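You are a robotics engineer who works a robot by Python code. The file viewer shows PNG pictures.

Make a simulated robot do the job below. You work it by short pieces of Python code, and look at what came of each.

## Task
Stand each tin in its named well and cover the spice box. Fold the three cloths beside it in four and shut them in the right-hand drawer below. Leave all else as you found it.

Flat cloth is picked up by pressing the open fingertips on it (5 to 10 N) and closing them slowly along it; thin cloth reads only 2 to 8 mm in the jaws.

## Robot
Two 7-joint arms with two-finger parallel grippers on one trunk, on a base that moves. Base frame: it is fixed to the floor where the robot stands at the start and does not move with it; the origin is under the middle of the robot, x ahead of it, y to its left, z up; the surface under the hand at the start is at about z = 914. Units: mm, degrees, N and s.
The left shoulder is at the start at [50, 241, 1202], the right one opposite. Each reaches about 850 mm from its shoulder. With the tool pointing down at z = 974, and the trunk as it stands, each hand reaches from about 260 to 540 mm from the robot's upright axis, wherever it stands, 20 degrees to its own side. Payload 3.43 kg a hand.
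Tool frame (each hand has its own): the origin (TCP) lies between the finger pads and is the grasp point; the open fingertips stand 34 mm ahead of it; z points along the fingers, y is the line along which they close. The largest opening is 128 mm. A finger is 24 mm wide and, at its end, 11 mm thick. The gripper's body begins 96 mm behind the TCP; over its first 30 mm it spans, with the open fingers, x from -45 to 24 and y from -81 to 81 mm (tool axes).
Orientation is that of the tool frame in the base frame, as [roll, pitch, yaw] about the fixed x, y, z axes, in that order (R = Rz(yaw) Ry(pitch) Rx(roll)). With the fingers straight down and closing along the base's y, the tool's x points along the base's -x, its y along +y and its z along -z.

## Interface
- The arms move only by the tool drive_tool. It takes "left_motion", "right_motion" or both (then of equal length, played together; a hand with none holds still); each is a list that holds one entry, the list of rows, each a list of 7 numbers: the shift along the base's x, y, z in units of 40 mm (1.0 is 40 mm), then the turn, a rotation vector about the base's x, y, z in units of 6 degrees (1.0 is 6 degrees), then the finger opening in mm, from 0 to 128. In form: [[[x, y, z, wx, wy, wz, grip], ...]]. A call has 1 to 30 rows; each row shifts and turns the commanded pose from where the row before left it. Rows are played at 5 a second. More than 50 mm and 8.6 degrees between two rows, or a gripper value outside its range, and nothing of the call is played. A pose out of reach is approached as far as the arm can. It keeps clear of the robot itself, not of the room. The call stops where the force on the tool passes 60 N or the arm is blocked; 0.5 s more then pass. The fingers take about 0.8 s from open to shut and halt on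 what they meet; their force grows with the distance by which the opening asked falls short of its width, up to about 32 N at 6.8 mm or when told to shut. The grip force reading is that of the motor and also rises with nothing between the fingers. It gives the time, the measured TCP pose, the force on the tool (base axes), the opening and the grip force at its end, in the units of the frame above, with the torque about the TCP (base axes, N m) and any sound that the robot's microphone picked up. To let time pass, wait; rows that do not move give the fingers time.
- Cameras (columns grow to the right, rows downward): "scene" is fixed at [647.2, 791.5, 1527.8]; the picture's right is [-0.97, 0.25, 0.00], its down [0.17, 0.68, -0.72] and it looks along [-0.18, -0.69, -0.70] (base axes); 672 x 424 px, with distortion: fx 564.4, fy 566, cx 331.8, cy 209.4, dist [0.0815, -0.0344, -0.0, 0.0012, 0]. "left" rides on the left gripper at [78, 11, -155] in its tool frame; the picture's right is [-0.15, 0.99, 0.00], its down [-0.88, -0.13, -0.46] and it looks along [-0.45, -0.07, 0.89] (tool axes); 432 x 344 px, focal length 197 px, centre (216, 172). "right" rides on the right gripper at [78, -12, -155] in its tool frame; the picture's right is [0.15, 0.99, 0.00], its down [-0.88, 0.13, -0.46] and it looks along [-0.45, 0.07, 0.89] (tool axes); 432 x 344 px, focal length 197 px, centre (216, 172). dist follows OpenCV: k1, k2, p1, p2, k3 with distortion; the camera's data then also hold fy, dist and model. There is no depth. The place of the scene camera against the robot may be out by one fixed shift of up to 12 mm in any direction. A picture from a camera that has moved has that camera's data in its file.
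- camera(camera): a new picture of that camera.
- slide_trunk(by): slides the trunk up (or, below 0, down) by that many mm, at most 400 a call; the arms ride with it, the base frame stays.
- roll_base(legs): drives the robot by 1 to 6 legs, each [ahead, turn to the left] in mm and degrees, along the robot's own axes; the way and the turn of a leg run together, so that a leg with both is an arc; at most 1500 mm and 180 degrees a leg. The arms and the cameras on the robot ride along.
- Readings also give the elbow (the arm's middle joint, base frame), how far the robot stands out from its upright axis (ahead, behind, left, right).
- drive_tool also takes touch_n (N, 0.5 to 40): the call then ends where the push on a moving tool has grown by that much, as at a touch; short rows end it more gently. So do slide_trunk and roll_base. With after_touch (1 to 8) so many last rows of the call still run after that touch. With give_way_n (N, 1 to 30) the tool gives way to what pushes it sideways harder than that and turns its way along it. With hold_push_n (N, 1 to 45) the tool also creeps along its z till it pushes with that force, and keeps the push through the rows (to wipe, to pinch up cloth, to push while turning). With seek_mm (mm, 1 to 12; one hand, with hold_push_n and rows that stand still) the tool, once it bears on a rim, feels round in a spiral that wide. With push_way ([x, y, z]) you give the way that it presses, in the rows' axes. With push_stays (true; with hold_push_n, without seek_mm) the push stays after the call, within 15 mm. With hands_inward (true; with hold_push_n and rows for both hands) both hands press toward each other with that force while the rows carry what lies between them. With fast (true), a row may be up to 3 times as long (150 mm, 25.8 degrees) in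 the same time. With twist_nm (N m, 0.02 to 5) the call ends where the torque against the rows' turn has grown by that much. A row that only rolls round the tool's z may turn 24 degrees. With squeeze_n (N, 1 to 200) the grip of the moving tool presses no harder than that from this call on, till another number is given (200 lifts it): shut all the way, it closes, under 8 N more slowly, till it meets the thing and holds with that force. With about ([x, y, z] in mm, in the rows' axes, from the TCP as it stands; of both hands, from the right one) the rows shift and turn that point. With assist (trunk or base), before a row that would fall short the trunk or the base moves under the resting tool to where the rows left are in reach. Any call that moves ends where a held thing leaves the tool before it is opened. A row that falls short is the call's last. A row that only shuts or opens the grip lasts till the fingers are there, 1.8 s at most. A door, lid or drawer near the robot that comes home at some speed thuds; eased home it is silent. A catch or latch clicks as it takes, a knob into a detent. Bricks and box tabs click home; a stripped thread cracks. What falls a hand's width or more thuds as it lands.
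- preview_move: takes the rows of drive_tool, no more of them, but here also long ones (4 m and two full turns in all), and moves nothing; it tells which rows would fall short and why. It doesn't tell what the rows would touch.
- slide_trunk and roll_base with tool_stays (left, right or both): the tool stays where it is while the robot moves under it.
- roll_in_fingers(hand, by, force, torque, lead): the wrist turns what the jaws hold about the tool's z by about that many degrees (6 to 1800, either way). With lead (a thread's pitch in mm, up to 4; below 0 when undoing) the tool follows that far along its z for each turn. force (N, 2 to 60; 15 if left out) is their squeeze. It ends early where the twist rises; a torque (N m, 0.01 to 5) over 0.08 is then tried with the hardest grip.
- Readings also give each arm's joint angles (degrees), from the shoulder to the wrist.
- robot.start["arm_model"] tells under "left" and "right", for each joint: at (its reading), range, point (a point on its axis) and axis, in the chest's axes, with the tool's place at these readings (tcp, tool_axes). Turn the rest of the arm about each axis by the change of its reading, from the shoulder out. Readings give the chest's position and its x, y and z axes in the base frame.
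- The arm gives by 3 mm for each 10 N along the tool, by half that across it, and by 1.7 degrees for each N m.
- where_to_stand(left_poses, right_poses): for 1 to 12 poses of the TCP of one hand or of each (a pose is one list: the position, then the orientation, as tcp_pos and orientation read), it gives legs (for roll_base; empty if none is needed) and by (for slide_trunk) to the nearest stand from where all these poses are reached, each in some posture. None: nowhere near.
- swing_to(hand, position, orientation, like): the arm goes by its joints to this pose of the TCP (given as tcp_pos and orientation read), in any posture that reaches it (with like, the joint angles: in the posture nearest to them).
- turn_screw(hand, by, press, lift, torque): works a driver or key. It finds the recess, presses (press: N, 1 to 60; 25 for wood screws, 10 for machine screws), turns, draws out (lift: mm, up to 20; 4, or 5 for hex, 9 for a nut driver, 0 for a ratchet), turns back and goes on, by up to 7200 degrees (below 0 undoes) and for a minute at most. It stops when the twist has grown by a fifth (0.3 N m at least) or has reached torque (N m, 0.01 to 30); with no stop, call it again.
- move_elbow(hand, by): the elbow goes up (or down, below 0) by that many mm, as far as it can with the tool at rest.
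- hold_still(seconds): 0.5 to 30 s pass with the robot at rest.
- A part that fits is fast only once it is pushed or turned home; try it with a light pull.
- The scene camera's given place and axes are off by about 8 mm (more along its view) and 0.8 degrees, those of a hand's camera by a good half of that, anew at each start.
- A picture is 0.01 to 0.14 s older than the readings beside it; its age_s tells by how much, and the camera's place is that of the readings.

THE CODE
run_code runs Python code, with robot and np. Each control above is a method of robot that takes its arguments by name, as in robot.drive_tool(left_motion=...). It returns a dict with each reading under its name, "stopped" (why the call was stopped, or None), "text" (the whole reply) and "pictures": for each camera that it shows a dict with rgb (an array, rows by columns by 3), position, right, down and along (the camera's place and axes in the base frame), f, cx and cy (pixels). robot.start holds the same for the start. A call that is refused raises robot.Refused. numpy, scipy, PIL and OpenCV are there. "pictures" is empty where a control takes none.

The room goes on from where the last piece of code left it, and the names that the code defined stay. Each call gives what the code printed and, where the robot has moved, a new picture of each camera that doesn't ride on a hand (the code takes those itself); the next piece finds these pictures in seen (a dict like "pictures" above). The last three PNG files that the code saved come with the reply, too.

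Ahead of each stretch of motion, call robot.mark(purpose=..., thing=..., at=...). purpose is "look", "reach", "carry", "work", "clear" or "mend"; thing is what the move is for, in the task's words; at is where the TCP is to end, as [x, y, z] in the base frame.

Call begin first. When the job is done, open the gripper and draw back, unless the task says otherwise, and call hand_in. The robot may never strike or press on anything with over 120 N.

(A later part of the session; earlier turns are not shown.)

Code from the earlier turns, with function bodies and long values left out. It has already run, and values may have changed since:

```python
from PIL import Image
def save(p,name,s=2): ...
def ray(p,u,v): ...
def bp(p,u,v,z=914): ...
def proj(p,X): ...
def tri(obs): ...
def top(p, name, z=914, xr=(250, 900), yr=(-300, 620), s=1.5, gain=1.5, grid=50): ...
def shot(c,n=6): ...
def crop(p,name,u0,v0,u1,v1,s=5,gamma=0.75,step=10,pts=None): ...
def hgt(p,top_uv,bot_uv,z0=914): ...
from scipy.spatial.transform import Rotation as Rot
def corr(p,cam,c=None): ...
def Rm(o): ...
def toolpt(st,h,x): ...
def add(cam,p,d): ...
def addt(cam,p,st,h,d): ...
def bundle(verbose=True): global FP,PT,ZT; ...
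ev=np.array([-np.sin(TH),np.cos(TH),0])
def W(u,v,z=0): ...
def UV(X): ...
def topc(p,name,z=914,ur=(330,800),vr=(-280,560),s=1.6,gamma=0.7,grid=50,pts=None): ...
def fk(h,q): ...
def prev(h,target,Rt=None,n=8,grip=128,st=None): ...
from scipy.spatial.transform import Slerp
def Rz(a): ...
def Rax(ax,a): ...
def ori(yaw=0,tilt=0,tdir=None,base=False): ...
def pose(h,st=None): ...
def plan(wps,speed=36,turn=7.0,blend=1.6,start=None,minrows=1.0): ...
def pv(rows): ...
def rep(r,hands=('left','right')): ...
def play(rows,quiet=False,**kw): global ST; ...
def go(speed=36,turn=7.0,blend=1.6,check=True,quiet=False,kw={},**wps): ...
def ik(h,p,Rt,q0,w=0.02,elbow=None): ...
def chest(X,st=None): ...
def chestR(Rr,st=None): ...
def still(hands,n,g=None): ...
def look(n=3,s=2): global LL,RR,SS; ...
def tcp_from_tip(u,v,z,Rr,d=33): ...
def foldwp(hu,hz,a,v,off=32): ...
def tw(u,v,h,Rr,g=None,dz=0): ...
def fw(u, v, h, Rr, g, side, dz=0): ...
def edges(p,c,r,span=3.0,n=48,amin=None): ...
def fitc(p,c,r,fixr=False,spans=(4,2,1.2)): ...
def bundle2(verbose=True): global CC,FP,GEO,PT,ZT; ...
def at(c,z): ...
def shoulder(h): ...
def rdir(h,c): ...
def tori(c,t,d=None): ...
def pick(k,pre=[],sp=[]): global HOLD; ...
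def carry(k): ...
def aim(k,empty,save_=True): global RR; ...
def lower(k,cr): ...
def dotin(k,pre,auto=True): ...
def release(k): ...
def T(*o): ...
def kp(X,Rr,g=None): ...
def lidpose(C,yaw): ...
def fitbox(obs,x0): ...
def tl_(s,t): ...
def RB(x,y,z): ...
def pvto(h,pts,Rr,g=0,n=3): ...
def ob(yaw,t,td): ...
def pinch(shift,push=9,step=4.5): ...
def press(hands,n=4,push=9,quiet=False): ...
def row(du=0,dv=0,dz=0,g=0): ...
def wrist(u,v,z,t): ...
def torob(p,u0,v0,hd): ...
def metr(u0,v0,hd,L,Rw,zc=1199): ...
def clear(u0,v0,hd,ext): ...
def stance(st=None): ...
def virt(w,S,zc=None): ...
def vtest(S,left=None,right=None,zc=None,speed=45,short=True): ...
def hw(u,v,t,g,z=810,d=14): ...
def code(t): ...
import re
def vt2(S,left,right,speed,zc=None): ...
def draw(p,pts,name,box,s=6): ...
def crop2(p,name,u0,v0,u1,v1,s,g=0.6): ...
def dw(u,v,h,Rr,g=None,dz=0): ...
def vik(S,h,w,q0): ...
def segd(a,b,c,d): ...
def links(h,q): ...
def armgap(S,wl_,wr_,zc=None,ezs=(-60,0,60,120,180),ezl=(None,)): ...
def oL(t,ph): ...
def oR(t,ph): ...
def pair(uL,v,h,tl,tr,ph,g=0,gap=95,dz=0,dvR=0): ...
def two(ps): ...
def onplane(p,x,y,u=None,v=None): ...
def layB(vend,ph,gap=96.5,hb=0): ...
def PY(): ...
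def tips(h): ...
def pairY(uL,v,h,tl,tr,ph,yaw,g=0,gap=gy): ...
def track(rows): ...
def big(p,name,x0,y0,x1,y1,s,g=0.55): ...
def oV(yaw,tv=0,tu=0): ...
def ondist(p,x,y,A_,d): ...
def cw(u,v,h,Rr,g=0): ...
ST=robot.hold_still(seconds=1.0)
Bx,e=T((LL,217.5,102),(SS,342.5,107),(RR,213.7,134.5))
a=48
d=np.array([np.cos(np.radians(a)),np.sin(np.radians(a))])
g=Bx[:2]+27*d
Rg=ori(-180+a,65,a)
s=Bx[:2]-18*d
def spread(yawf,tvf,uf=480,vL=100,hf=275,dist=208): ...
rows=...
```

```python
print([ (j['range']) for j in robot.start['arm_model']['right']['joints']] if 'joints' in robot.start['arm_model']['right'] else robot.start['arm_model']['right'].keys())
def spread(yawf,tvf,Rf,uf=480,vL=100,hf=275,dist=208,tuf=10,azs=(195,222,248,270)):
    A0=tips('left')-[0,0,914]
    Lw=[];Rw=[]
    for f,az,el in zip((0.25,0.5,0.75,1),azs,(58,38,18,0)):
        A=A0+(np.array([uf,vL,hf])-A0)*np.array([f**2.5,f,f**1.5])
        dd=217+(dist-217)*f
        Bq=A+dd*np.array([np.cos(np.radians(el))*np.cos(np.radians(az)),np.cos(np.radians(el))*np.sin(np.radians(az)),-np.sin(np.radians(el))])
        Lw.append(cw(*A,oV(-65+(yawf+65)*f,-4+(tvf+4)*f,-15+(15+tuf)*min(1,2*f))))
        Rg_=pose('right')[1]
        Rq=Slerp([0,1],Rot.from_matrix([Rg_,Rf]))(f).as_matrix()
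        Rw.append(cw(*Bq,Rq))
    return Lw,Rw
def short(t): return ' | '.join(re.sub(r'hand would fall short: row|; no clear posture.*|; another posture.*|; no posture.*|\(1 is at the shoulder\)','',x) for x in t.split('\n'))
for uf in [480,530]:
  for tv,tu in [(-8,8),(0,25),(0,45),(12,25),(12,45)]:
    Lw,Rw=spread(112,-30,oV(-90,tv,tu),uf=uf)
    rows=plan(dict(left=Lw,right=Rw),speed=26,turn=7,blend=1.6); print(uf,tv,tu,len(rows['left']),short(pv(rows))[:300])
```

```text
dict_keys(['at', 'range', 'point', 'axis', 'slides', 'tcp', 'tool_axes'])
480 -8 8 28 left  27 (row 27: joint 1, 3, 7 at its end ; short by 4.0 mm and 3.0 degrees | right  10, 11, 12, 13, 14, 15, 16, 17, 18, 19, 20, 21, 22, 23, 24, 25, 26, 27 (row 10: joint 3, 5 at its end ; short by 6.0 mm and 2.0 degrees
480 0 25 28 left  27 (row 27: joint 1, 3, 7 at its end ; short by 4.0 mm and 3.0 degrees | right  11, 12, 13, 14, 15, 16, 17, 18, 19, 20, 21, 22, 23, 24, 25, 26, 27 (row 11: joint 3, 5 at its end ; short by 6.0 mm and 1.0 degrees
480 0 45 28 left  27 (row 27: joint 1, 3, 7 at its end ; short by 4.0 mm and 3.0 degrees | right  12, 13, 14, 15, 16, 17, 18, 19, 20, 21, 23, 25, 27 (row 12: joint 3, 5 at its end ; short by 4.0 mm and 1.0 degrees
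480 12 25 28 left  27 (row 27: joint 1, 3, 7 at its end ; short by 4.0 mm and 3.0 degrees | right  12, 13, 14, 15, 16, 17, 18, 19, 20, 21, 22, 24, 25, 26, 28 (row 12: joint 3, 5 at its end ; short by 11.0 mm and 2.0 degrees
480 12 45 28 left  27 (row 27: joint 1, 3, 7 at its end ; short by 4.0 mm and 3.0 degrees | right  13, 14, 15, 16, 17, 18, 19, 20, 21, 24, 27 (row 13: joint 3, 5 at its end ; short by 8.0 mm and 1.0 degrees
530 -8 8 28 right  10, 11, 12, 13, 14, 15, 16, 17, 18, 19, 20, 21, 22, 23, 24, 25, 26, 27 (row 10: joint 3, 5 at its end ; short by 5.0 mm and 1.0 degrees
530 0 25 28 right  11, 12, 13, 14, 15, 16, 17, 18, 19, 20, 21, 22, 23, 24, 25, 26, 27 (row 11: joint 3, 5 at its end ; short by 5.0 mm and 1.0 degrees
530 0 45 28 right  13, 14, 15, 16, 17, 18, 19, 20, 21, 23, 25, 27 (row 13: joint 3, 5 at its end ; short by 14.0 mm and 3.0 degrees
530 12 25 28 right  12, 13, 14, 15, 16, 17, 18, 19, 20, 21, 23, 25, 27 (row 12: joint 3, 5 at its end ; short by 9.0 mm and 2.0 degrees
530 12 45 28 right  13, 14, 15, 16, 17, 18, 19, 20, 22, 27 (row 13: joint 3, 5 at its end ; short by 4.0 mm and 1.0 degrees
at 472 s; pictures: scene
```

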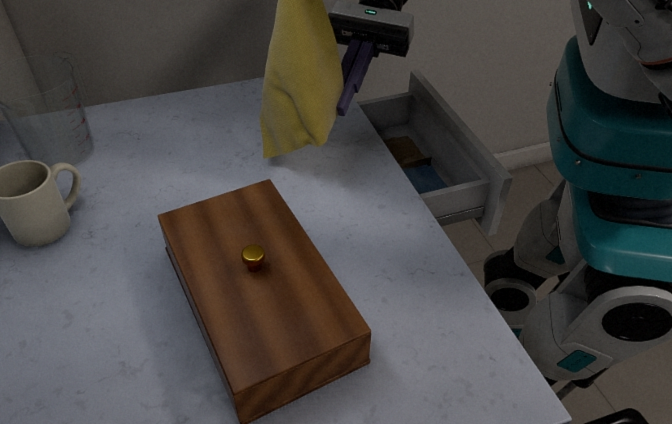

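```python
qR=np.array(ST['right_joint angles']); qL=np.array(ST['left_joint angles'])
print(ST['chest position'], ST['trunk travel left (down, up)'])
p,Rr=pose('right')
for e in [100,50,0,-50,-100,-150,-200]:
    q,er,ep=ik('right',chest(p),chestR(Rr),qR,elbow=e); print('now',e,q.round(),er,ep.round())
Lw,Rw=spread(112,-30,oV(-90,0,30),uf=520)
for e in [100,0,-100,-200]:
    q=qR
    for w in Rw:
        q,er,ep=ik('right',chest(w[0]),chestR(w[1]),q,elbow=e); print(e,q.round(),er,ep.round())
for q0 in [[60,40,-60,110,-60,-60,0],[80,40,-90,110,100,60,0],[80,40,-90,110,-140,60,100]]:
    q,er,ep=ik('right',chest(Rw[-1][0]),chestR(Rw[-1][1]),q0); print('alt',q.round(),er,ep.round())
```

```text
[0.5, 204.1, 1202.6] [-374.0, 27.0]
now 100 [ 113.   26. -128.  108. -123.   -9.   43.] 0.0 [ 319. -361.  100.]
now 50 [ 107.   29. -121.  108. -164.   -5.   80.] 0.2 [ 320. -376.   73.]
now 0 [ 107.   29. -121.  108. -164.   -5.   79.] 0.6 [ 320. -378.   70.]
now -50 [ 106.   30. -120.  108. -164.   -5.   79.] 1.1 [ 320. -379.   66.]
now -100 [ 105.   30. -120.  108. -164.   -5.   78.] 1.5 [ 320. -381.   63.]
now -150 [ 104.   30. -119.  108. -164.   -4.   78.] 1.9 [ 320. -383.   59.]
now -200 [ 104.   31. -118.  108. -164.   -4.   77.] 2.4 [ 320. -384.   56.]
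100 [ 135.   28. -138.  120. -164.   -9.   81.] 0.6 [ 260. -375.  186.]
100 [ 148.   28. -147.  120. -164.  -15.   73.] 19.7 [ 213. -376.  227.]
100 [ 147.   27. -147.  107. -164.  -19.   59.] 30.8 [ 219. -371.  226.]
100 [ 147.   16. -147.   95. -164.  -19.   51.] 23.3 [ 228. -316.  244.]
0 [ 134.   29. -138.  120. -164.   -8.   81.] 1.4 [ 261. -379.  181.]
0 [ 148.   28. -147.  119. -164.  -15.   72.] 19.0 [ 214. -378.  226.]
0 [ 147.   27. -147.  107. -164.  -19.   59.] 30.3 [ 219. -372.  226.]
0 [ 147.   16. -147.   95. -164.  -19.   51.] 23.2 [ 228. -316.  243.]
-100 [ 133.   30. -137.  120. -164.   -8.   80.] 2.2 [ 263. -383.  176.]
-100 [ 147.   29. -147.  119. -164.  -15.   72.] 18.3 [ 214. -380.  224.]
-100 [ 146.   27. -147.  107. -164.  -19.   58.] 29.9 [ 219. -373.  225.]
-100 [ 147.   16. -147.   95. -164.  -19.   51.] 23.0 [ 229. -317.  243.]
-200 [  45.   19.  -32.  120. -111.   87.  -22.] 0.0 [ 273. -331. -197.]
-200 [  52.    9.  -18.  116. -116.  115.  -37.] 0.2 [ 304. -283. -174.]
-200 [  70.   12.  -27.   99. -117.  115.  -52.] 1.1 [ 343. -298.  -85.]
-200 [  83.    0.  -31.   78. -135.  115.  -72.] 1.8 [ 360. -233.  -21.]
alt [  72.  -23.   -2.   80.    0. -115.   81.] 33.0 [ 328. -119.  -67.]
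alt [ 140.   12. -127.   77.  134.  -56.  108.] 0.0 [ 256. -288.  228.]
alt [106.  17. -72.  77. -96.  90. -60.] 0.0 [ 338. -316.   88.]
at 472 s; pictures: none, as the robot has not moved
```

```python
def spread(yawf,tvf,Rs,uf=520,vL=100,hf=275,dist=208,tuf=10,azs=(185,205,240,270),els=(64,42,20,0)):
    A0=tips('left')-[0,0,914]
    Lw=[];Rw=[]
    for f,az,el,Rq in zip((0.25,0.5,0.75,1),azs,els,Rs):
        A=A0+(np.array([uf,vL,hf])-A0)*np.array([f**2.5,f,f**1.5])+np.array([35*np.sin(np.pi*f),0,0])
        dd=218+(dist-218)*f
        Bq=A+dd*np.array([np.cos(np.radians(el))*np.cos(np.radians(az)),np.cos(np.radians(el))*np.sin(np.radians(az)),-np.sin(np.radians(el))])
        Lw.append(cw(*A,oV(-65+(yawf+65)*f,-4+(tvf+4)*f,-15+(15+tuf)*min(1,2*f))))
        Rw.append(cw(*Bq,Rq))
    return Lw,Rw
for Rs in [[ori(-165,58,12),ori(-155,40,0),ori(-122,28,-5),ori(-90,22,-10)],[ori(-168,62,5),ori(-155,45,-5),ori(-122,32,-10),ori(-90,25,-10)]]:
  for yawf in [112,118]:
    Lw,Rw=spread(yawf,-30,Rs)
    rows=plan(dict(left=Lw,right=Rw),speed=26,turn=7,blend=1.6); print(len(rows['left']),short(pv(rows))[:300])
print(track(rows))
```

```text
28 every row is in reach
28 left  27 (row 27: joint 3, 7 at its end ; short by 5.0 mm and 4.0 degrees
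28 every row is in reach
28 left  27 (row 27: joint 3, 7 at its end ; short by 5.0 mm and 4.0 degrees
[(220.8, [478.0, 67.0, 1036.0]), (219.2, [476.0, 66.0, 1038.0]), (217.6, [473.0, 64.0, 1040.0]), (216.3, [470.0, 62.0, 1042.0]), (215.5, [466.0, 60.0, 1044.0]), (215.1, [463.0, 58.0, 1046.0]), (215.1, [458.0, 55.0, 1048.0]), (213.8, [453.0, 51.0, 1052.0]), (211.4, [447.0, 44.0, 1058.0]), (209.6, [441.0, 37.0, 1063.0]), (208.9, [435.0, 30.0, 1069.0]), (209.2, [429.0, 23.0, 1075.0]), (210.6, [422.0, 15.0, 1081.0]), (210.8, [419.0, 6.0, 1087.0]), (206.8, [421.0, -6.0, 1095.0]), (202.7, [426.0, -20.0, 1102.0]), (200.6, [431.0, -33.0, 1110.0]), (200.6, [436.0, -47.0, 1118.0]), (202.8, [441.0, -61.0, 1126.0]), (206.7, [446.0, -75.0, 1134.0]), (207.1, [453.0, -85.0, 1142.0]), (203.1, [464.0, -89.0, 1149.0]), (200.0, [475.0, -92.0, 1157.0]), (198.8, [486.0, -96.0, 1165.0]), (199.6, [496.0, -100.0, 1172.0]), (202.3, [507.0, -103.0, 1180.0]), (206.2, [516.0, -107.0, 1186.0]), (208.0, [520.0, -108.0, 1189.0])]
at 472 s; pictures: scene
```

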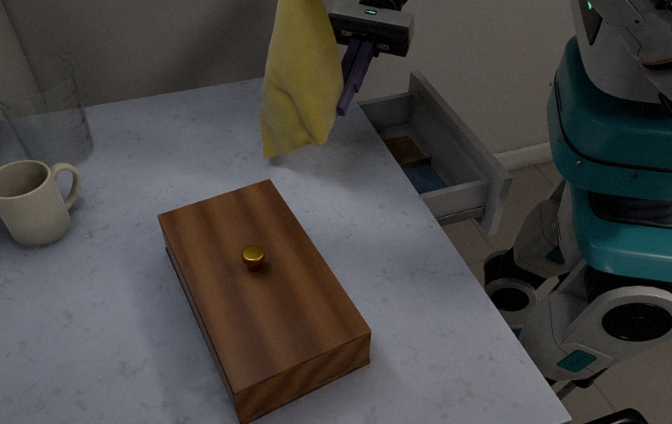

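```python
Lw,Rw=spread(110,-30,[ori(-165,58,12),ori(-155,40,0),ori(-122,28,-5),ori(-90,22,-10)],hf=272,dist=207)
robot.mark(purpose="mend",thing="yellow cloth",at=Rw[-1][0].round().tolist())
r=go(left=Lw,right=Rw,speed=26,turn=7,blend=1.6)
look(2)
big(SS,'b.png',200,0,400,220,4,g=0.9)
```

```text
t=478.3 stopped: None base [-0.4, 205.9, -25.3] chest z 1203.0
  left uvz [ 514.6  116.  1213. ] ori [179.8, -31.6, -68.0] F [3.4, 0.4, 2.0] w 1.8 gf 4.9 q [164, 40, -147, 108, 142, -52, 173]
  right uvz [ 508.2 -105.1 1216.7] ori [158.0, 3.6, 94.3] F [-0.6, -0.3, -0.3] w 1.8 gf 31.6 q [115, 11, -85, 64, -84, 90, -65]
  >> ["left joints allow a turn about the tool's z of: [360.0, 0.0]", "right joints allow a turn about the tool's z of: [240.0, -100.0]", 'stops so far: 1']
at 479 s; pictures: scene, hands.png, b.png
```

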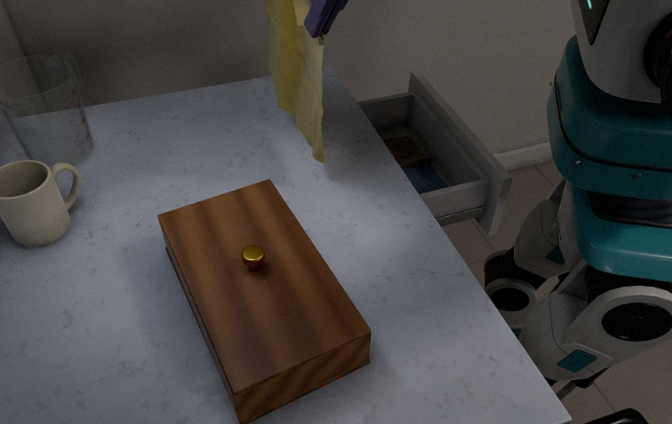

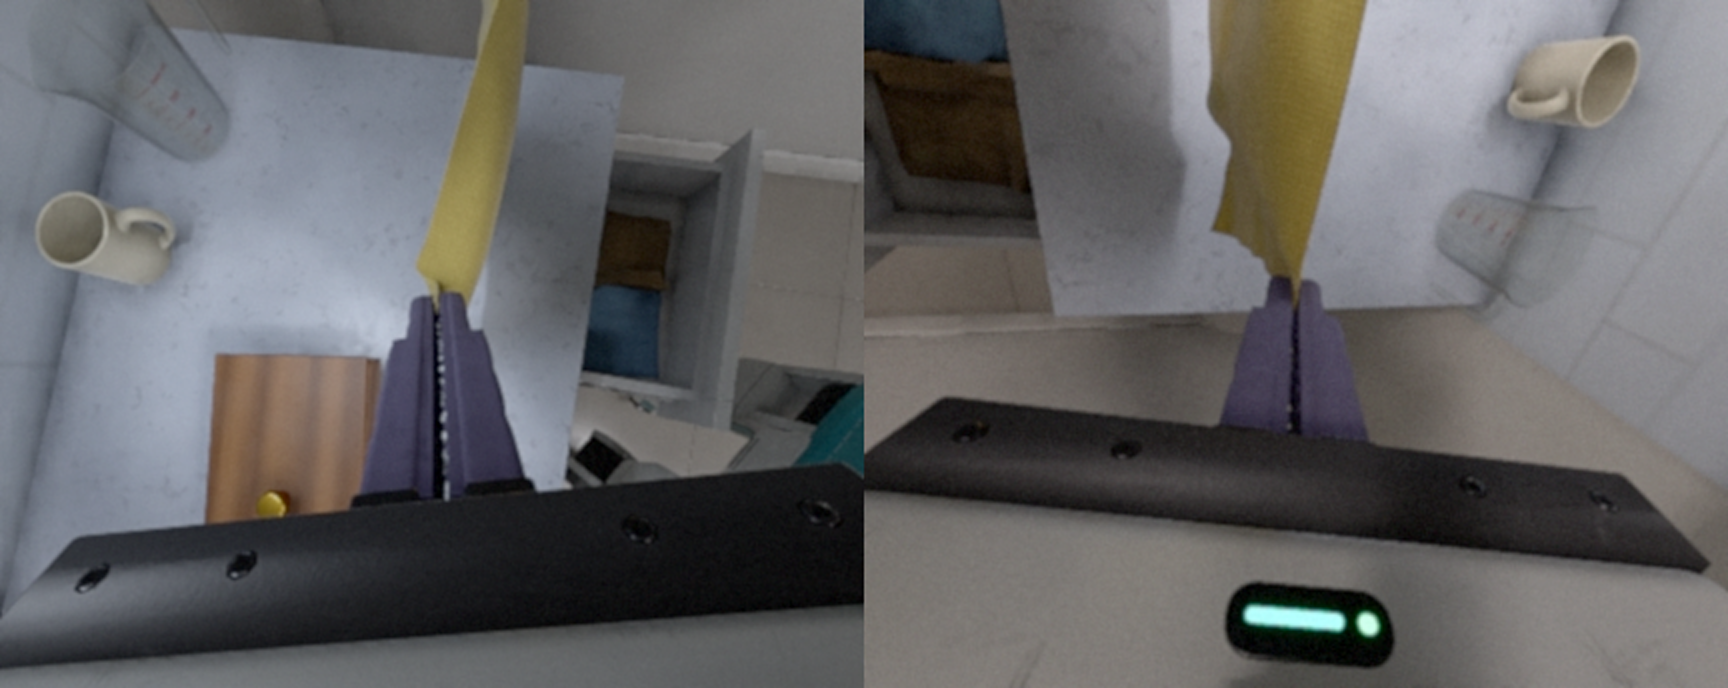

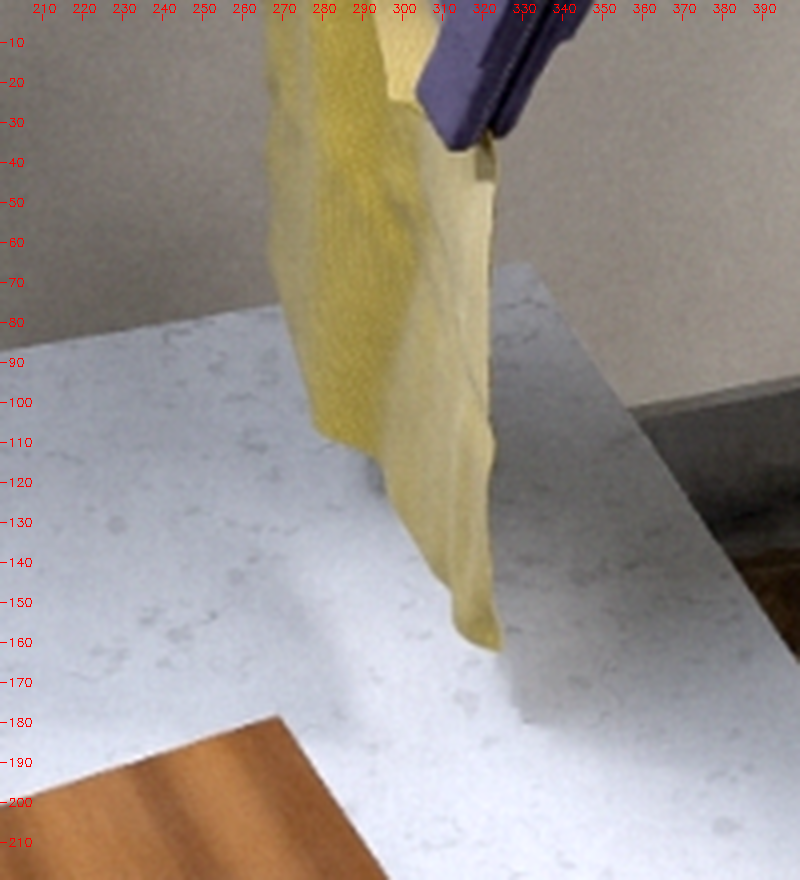

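```python
look(8)
big(SS,'a.png',260,0,350,80,11,g=0.9)
big(LL,'b.png',195,0,280,170,6,g=0.9)
print(T((SS,278,108),(RR,176,116)))
print(tips('left'),tips('right'))
for v in [90,100,110,120,130]:
    o,r_=ray(SS,324.5,162); t=(v-UV(o)[1])/(r_@ev); print(v,(UV(o+t*r_)-[0,0,914]).round())
print(proj(RR,W(500,110,914+40)))
```

```text
(array([ 529.4, -150.1,  916.5]), [14.0, 14.0])
[ 519.5   99.5 1184.9] [ 520.6 -107.1 1186.2]
90 [505.  90.  47.]
100 [508. 100.  55.]
110 [511. 110.  64.]
120 [515. 120.  73.]
130 [518. 130.  81.]
[161.3 -77.9]
at 479 s; pictures: hands.png, a.png, b.png
```

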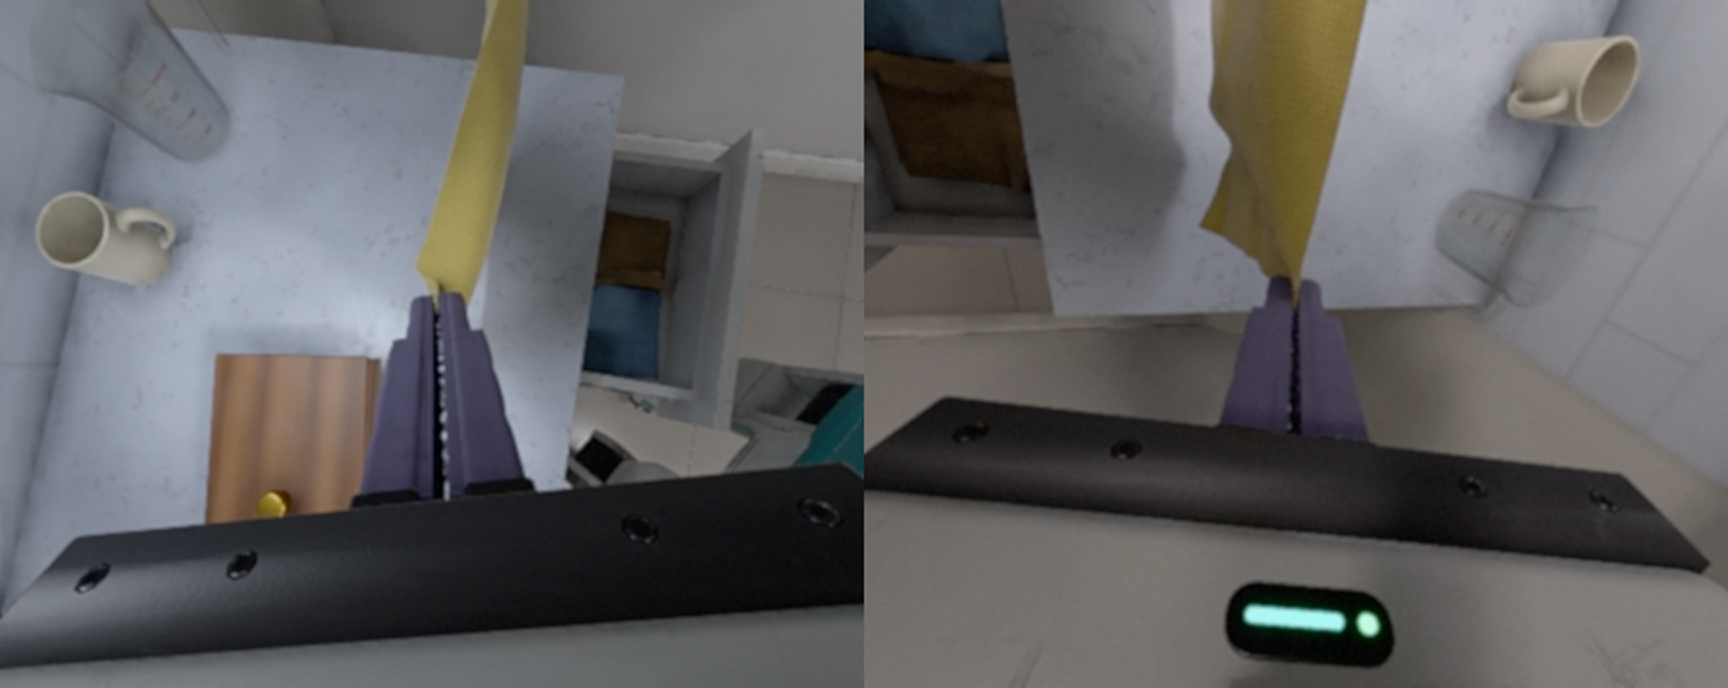

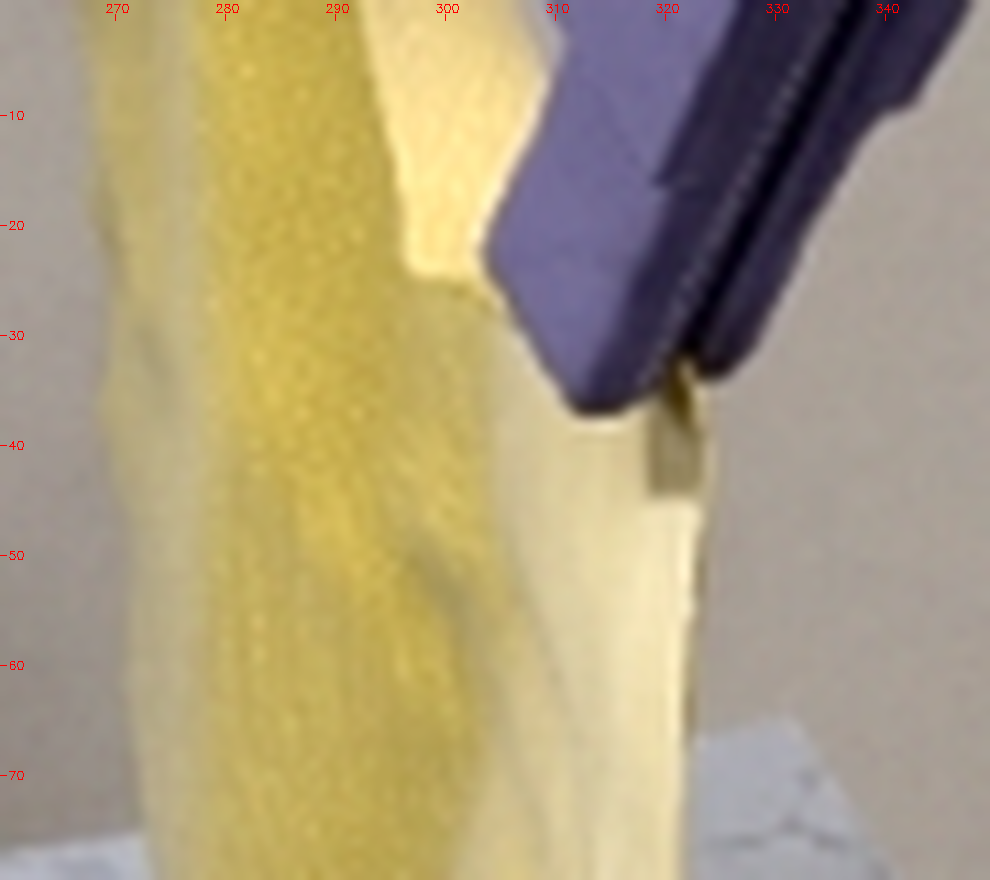

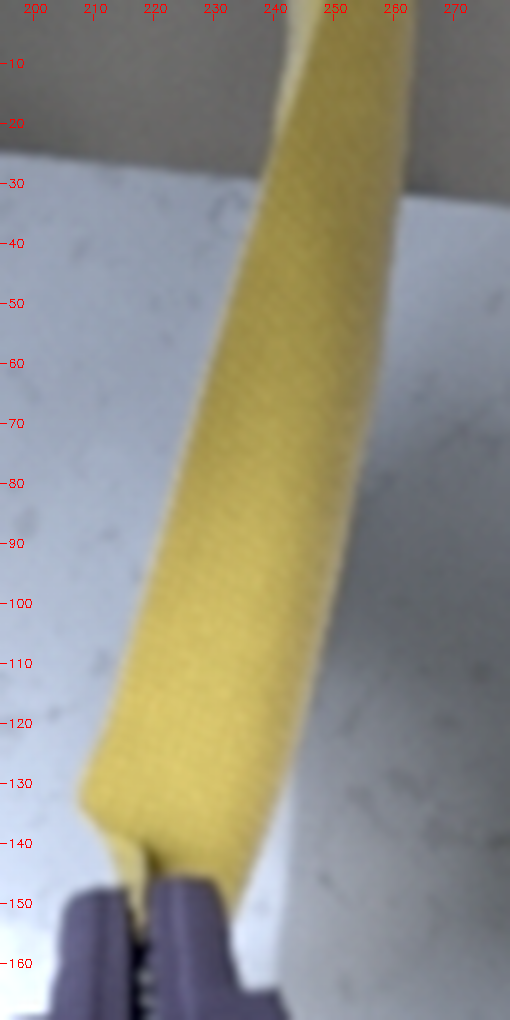

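```python
print(UV(bp(RR,169,113,914+58)).round())
vL_,vR_=100,-109
def st(u,h,yl,tvl,tul,tr,du=0): return cw(u+du,vL_,h,oV(yl,tvl,tul)),cw(u,vR_,h,ori(-90,tr,-6))
for yl,tvl in [(90,-25),(80,-20),(70,-15)]:
    P1=[st(440,250,yl+5,tvl,10,18),st(400,230,yl,tvl,10,15),st(408,207,yl,tvl,10,15),st(445,172,yl,tvl,10,15),st(495,123,yl,tvl,12,18),st(542,77,yl,tvl,15,22)]
    P2=[st(495,66,yl,tvl,25,32),st(460,43,yl,tvl,32,42),st(438,25,yl,tvl,38,48),st(430,14,yl,tvl,40,50)]
    rows=plan(two(P1),speed=[30,24,16,22,22,20]); print(yl,len(rows['left']),short(pv(rows))[:400])
    rows=plan(two(P1+P2),speed=30); print('  all',len(rows['left']),short(pv(rows))[:400])
```

```text
[ 516. -135.  972.]
90 17 left  4, 5, 12 (row 4: joint 1, 7 at its end ; short by 10.0 mm and 1.0 degrees
  all 19 left  4, 5, 11, 13, 14, 15, 16, 17, 18 (row 4: joint 1, 7 at its end ; short by 11.0 mm and 1.0 degrees; the last pose is in reach with the trunk moved by -250.0 mm; with assist the robot looks for a place from which the rows are in reach)
80 18 every row is in reach
  all 20 left  14, 15, 16, 17, 18, 19 (row 14: joint 3, 7 at its end ; short by 15.0 mm and 3.0 degrees; the last pose is in reach with the trunk moved by -200.0 mm; with assist the robot looks for a place from which the rows are in reach)
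70 20 every row is in reach
  all 22 left  17, 18, 19, 20, 21 (row 17: joint 3, 7 at its end ; short by 27.0 mm and 5.0 degrees
at 479 s; pictures: scene
```

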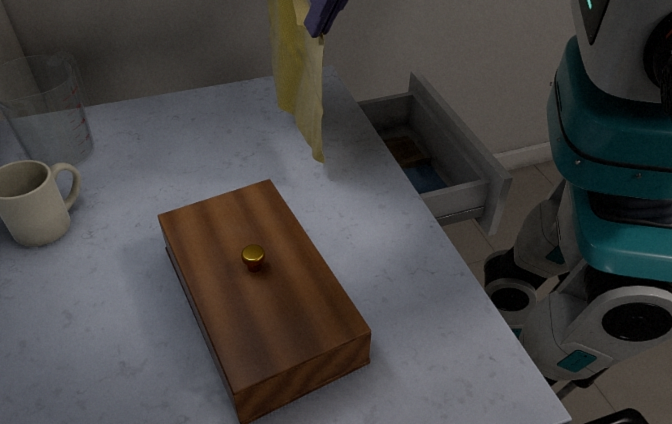

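```python
yl,tvl=78,-20
P1=[st(445,250,yl+8,tvl,10,18),st(400,230,yl,tvl,10,15),st(408,207,yl,tvl,10,15),st(445,172,yl,tvl,10,15),st(495,123,yl,tvl,12,18),st(542,77,yl,tvl,15,22)]
robot.mark(purpose="work",thing="yellow cloth",at=P1[-1][1][0].round().tolist())
r=go(**two(P1),speed=[20,14,12,18,20,18])
look(4)
topc(SS,'b.png',z=916,ur=(340,620),vr=(-200,200),s=2.6,grid=25)
```

```text
t=483.9 stopped: None base [-0.4, 205.8, -25.3] chest z 1203.0
  left uvz [ 533.5  111.2 1021.2] ori [-160.6, -15.6, -102.0] F [1.2, 0.9, 1.4] w 1.8 gf 4.9 q [139, 37, -145, 117, 99, -38, 172]
  right uvz [ 529.7 -107.8 1022.1] ori [158.3, 2.5, 94.7] F [-0.8, 0.9, 1.8] w 1.8 gf 31.6 q [98, 14, -95, 75, -96, 72, -58]
  >> ["left joints allow a turn about the tool's z of: [340.0, 0.0]", "right joints allow a turn about the tool's z of: [230.0, -110.0]", 'stops so far: 1']
at 484 s; pictures: scene, hands.png, b.png
```

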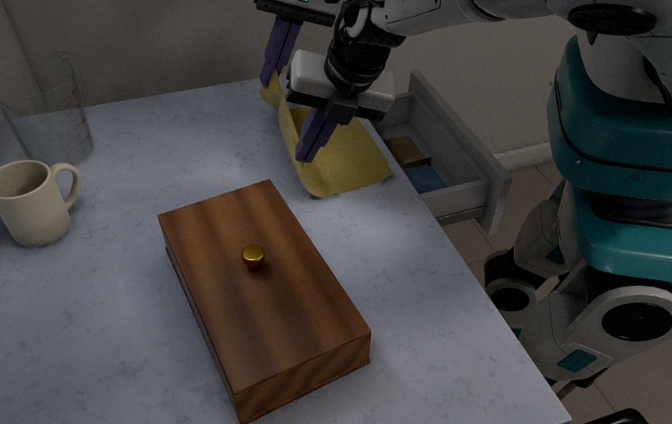

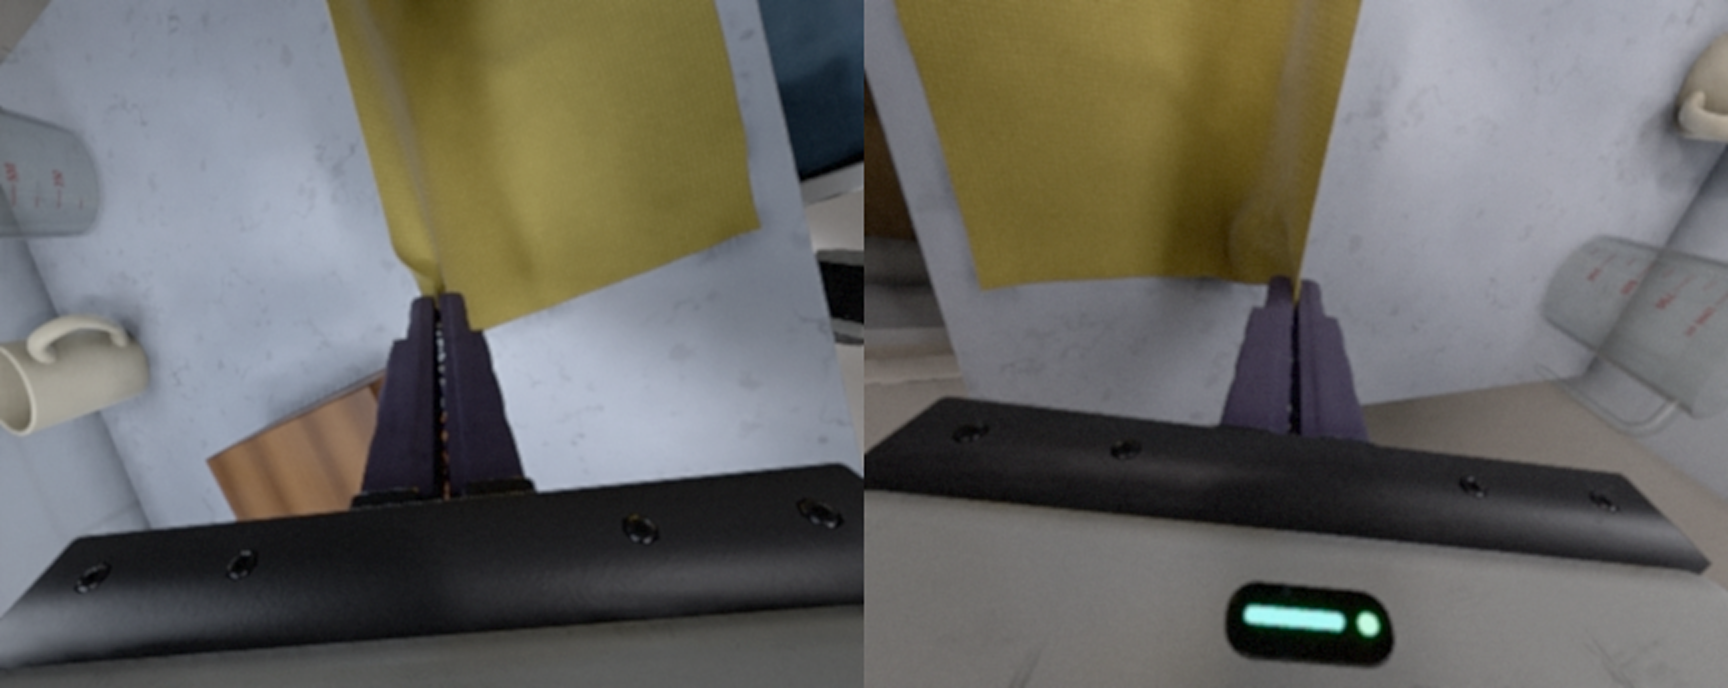

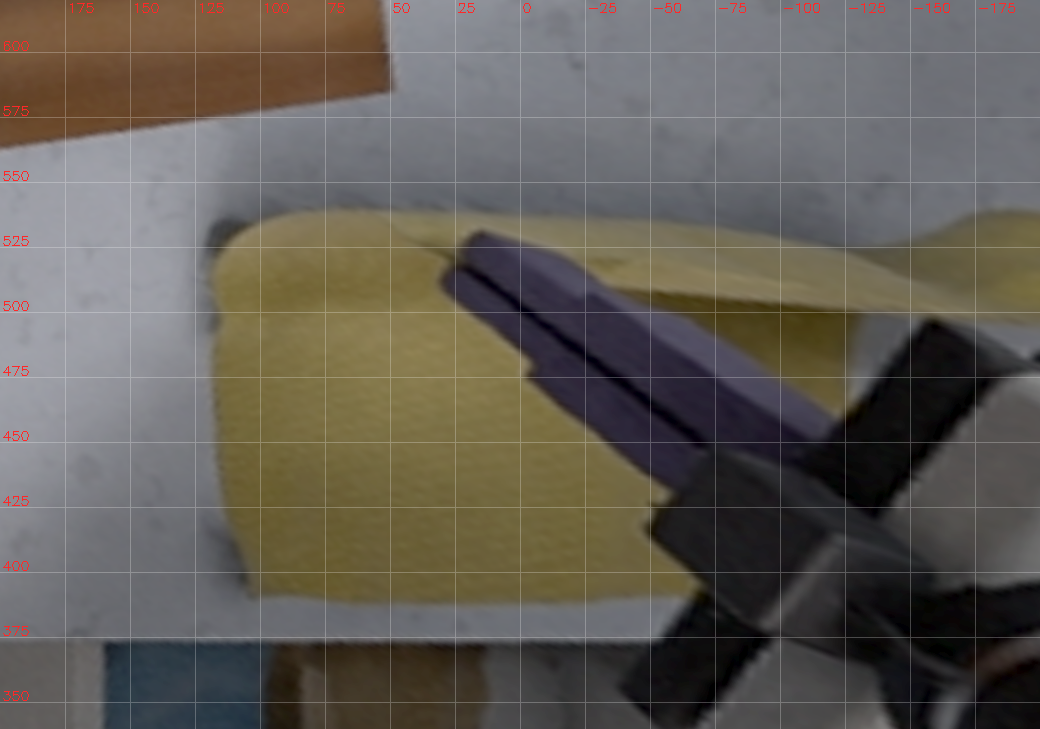

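```python
a=topc(LL,None,z=915.5,ur=(350,600),vr=(-170,170),s=2.6,grid=25)
b=topc(RR,None,z=915.5,ur=(350,600),vr=(-170,170),s=2.6,grid=25)
Image.fromarray(np.concatenate([a,b],1)).save('a.png')
big(SS,'b.png',250,50,400,205,6,g=0.9)
print(tips('left'),tips('right'))
print('D',T((LL,380,114),(SS,392.5,175)))
print('C',UV(bp(RR,59,145,915.5)))
```

```text
[541.5  99.9 991.2] [ 541.9 -109.2  991.5]
D (array([393.6, 110.1, 920.5]), [2.2, 2.2])
C [ 393.4 -136.9  915.5]
at 484 s; pictures: a.png, b.png
```

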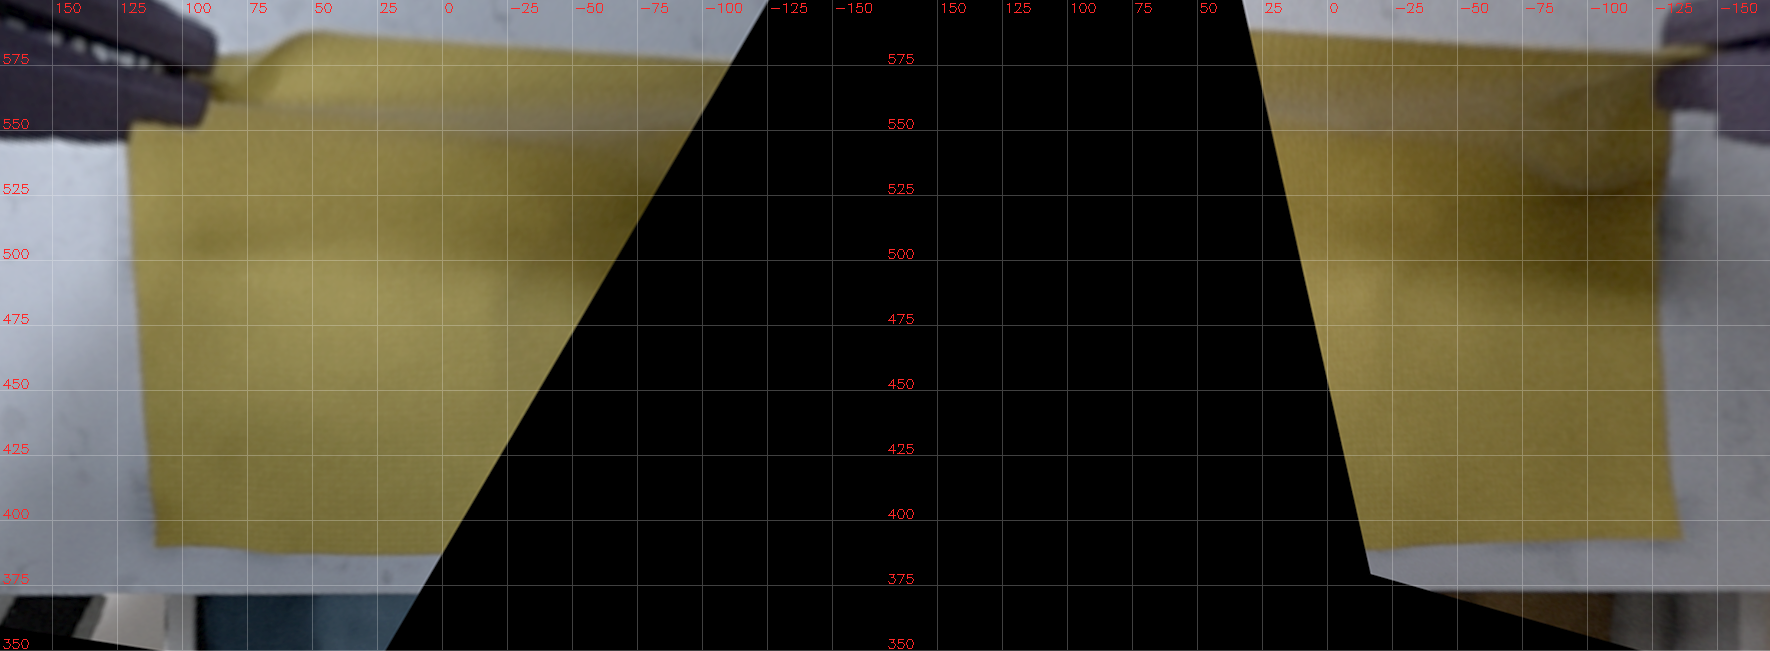

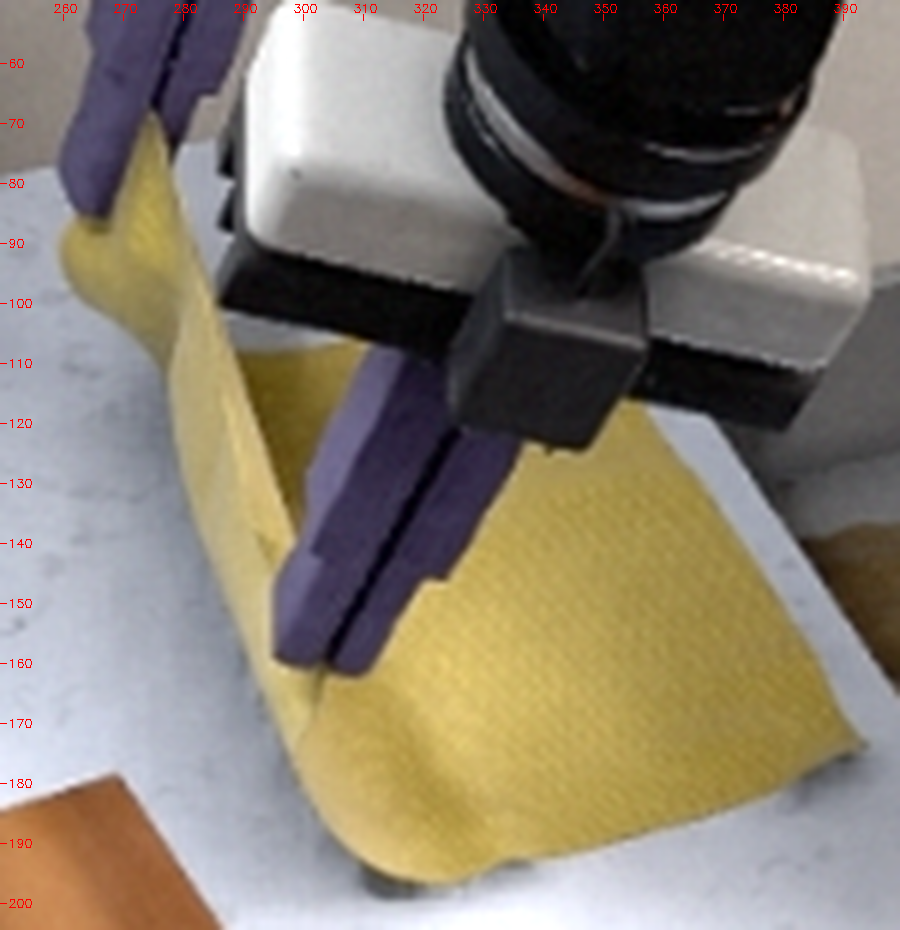

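```python
def st2(u,hl,hr,yl,tvl,tul,tr): return cw(u,vL_,hl,oV(yl,tvl,tul)),cw(u,vR_,hr,ori(-90,tr,-4))
for ye,tve,tue in [(70,-20,30),(60,-20,35),(50,-20,40),(45,-25,35),(60,-30,25),(45,-15,45),(70,-20,20)]:
    P2=[]
    for f,(u,hl,hr,tr) in zip((0.35,0.7,0.9,1),[(499,65,66,32),(462,42,43,42),(438,22,24,47),(429,11,13,48)]):
        P2.append(st2(u,hl,hr,78+(ye-78)*f,-20+(tve+20)*f,15+(tue-15)*f,tr))
    rows=plan(two(P2),speed=[18,18,14,8]); print(ye,tve,tue,len(rows['left']),short(pv(rows))[:300])
```

```text
70 -20 30 12 left  2, 3, 4, 5, 6, 7, 8, 9, 10, 11 (row 2: joint 3, 7 at its end ; short by 15.0 mm and 2.0 degrees
60 -20 35 12 left  2, 3, 4, 5, 6, 7, 8, 9, 10, 11 (row 2: joint 3, 7 at its end ; short by 16.0 mm and 3.0 degrees
50 -20 40 12 left  2, 3, 4, 5, 6, 7, 8, 9, 10 (row 2: joint 3, 7 at its end ; short by 16.0 mm and 5.0 degrees
45 -25 35 12 left  2, 3, 4, 5, 6, 7, 8 (row 2: joint 3, 7 at its end ; short by 15.0 mm and 5.0 degrees; the last pose is in reach with the trunk moved by -200.0 mm; with assist the robot looks for a place from which the rows are in reach)
60 -30 25 12 left  2, 3, 4, 5, 6, 7 (row 2: joint 3, 7 at its end ; short by 14.0 mm and 3.0 degrees; the last pose is in reach with the trunk moved by -200.0 mm; with assist the robot looks for a place from which the rows are in reach)
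45 -15 45 12 left  2, 3, 4, 5, 6, 7, 8, 9, 10, 11 (row 2: joint 3, 7 at its end ; short by 17.0 mm and 6.0 degrees
70 -20 20 12 left  2, 3, 4, 5, 6, 7, 8, 9, 10, 12 (row 2: joint 3, 7 at its end ; short by 13.0 mm and 1.0 degrees
at 484 s; pictures: scene
```

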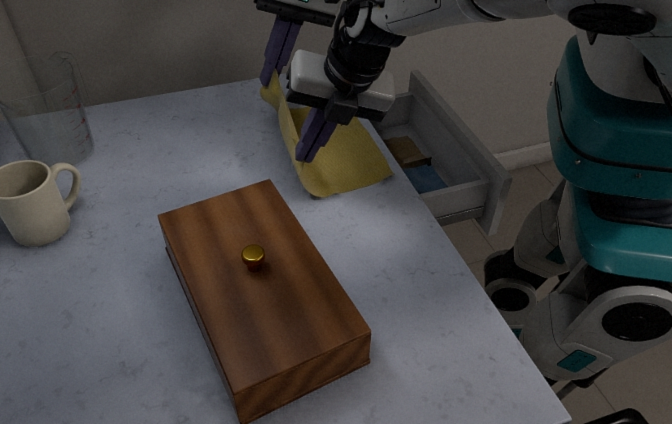

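```python
def mkP2(ye,tve,tue,fy=(0.7,1,1,1),ft=(0,0.4,0.8,1)):
    return [st2(u,hl,hr,78+(ye-78)*a,-20+(tve+20)*b,15+(tue-15)*b,tr) for a,b,(u,hl,hr,tr) in zip(fy,ft,[(499,65,66,32),(462,42,43,42),(438,22,24,47),(429,11,13,48)])]
for ye in [60,45,30]:
  for tve,tue in [(-20,10),(-20,22),(-20,34),(-35,22)]:
    rows=plan(two(mkP2(ye,tve,tue)),speed=[18,18,14,8]); print(ye,tve,tue,len(rows['left']),short(pv(rows))[:110])
```

```text
60 -20 10 12 every row is in reach
60 -20 22 12 left  5 (row 5: joint 3, 7 at its end ; short by 18.0 mm and 3.0 degrees
60 -20 34 12 left  4 (row 4: joint 3, 7 at its end ; short by 10.0 mm and 2.0 degrees
60 -35 22 12 left  4 (row 4: joint 3, 7 at its end ; short by 9.0 mm and 2.0 degrees; the last pose is in reach with the tr
45 -20 10 12 every row is in reach
45 -20 22 12 every row is in reach
45 -20 34 13 every row is in reach
45 -35 22 12 left  11 (row 11: joint 4, 7 at its end ; short by 7.0 mm and 1.0 degrees; the last pose is in reach with the 
30 -20 10 14 every row is in reach
30 -20 22 14 every row is in reach
30 -20 34 14 every row is in reach
30 -35 22 14 left  13 (row 13: joint 4 at its end ; short by 6.0 mm and 1.0 degrees; the last pose is in reach with the tru
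at 484 s; pictures: scene
```

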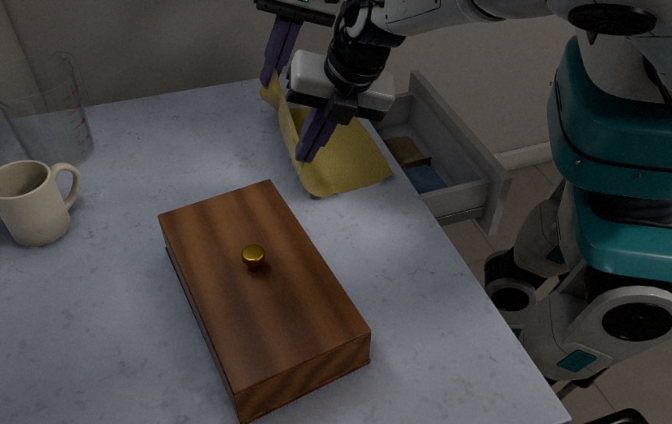

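```python
def mkP2(ye,tve,tue,fy=(0.7,1,1,1),ft=(0,0.4,0.8,1)):
    return [st2(u,hl,hr,78+(ye-78)*a,-20+(tve+20)*b,15+(tue-15)*b,tr) for a,b,(u,hl,hr,tr) in zip(fy,ft,[(499,65,66,32),(462,42,43,42),(438,24,24,47),(429,14,13,48)])]
for ye in [52,48,45]:
    P2=mkP2(ye,-20,32); rows=plan(two(P2),speed=[16,16,14,8]); t=pv(rows); print(ye,short(t)[:100])
    if 'every row' in t: break
robot.mark(purpose="work",thing="yellow cloth",at=P2[-1][1][0].round().tolist())
r=play(rows)
look(4)
a=topc(LL,None,z=917,ur=(350,600),vr=(-170,170),s=2.6,grid=25)
b=topc(RR,None,z=917,ur=(350,600),vr=(-170,170),s=2.6,grid=25)
Image.fromarray(np.concatenate([a,b],1)).save('a.png')
big(SS,'b.png',270,70,420,215,6,g=0.9)
```

```text
52 every row is in reach
t=487.0 stopped: None base [-0.4, 205.9, -25.3] chest z 1203.3
  left uvz [412.8 111.6 954.1] ori [-143.2, 5.3, -127.2] F [3.5, 0.5, 1.0] w 1.8 gf 5.1 q [69, 41, -87, 143, 35, -98, 172]
  right uvz [ 404.1 -107.2  948.7] ori [132.4, 2.8, 93.8] F [0.5, 1.0, 1.6] w 1.8 gf 32.2 q [84, 43, -103, 126, -152, 59, -18]
  >> ["left joints allow a turn about the tool's z of: [360.0, -40.0]", "right joints allow a turn about the tool's z of: [250.0, -200.0]", 'stops so far: 1']
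at 487 s; pictures: scene, hands.png, a.png, b.png
```

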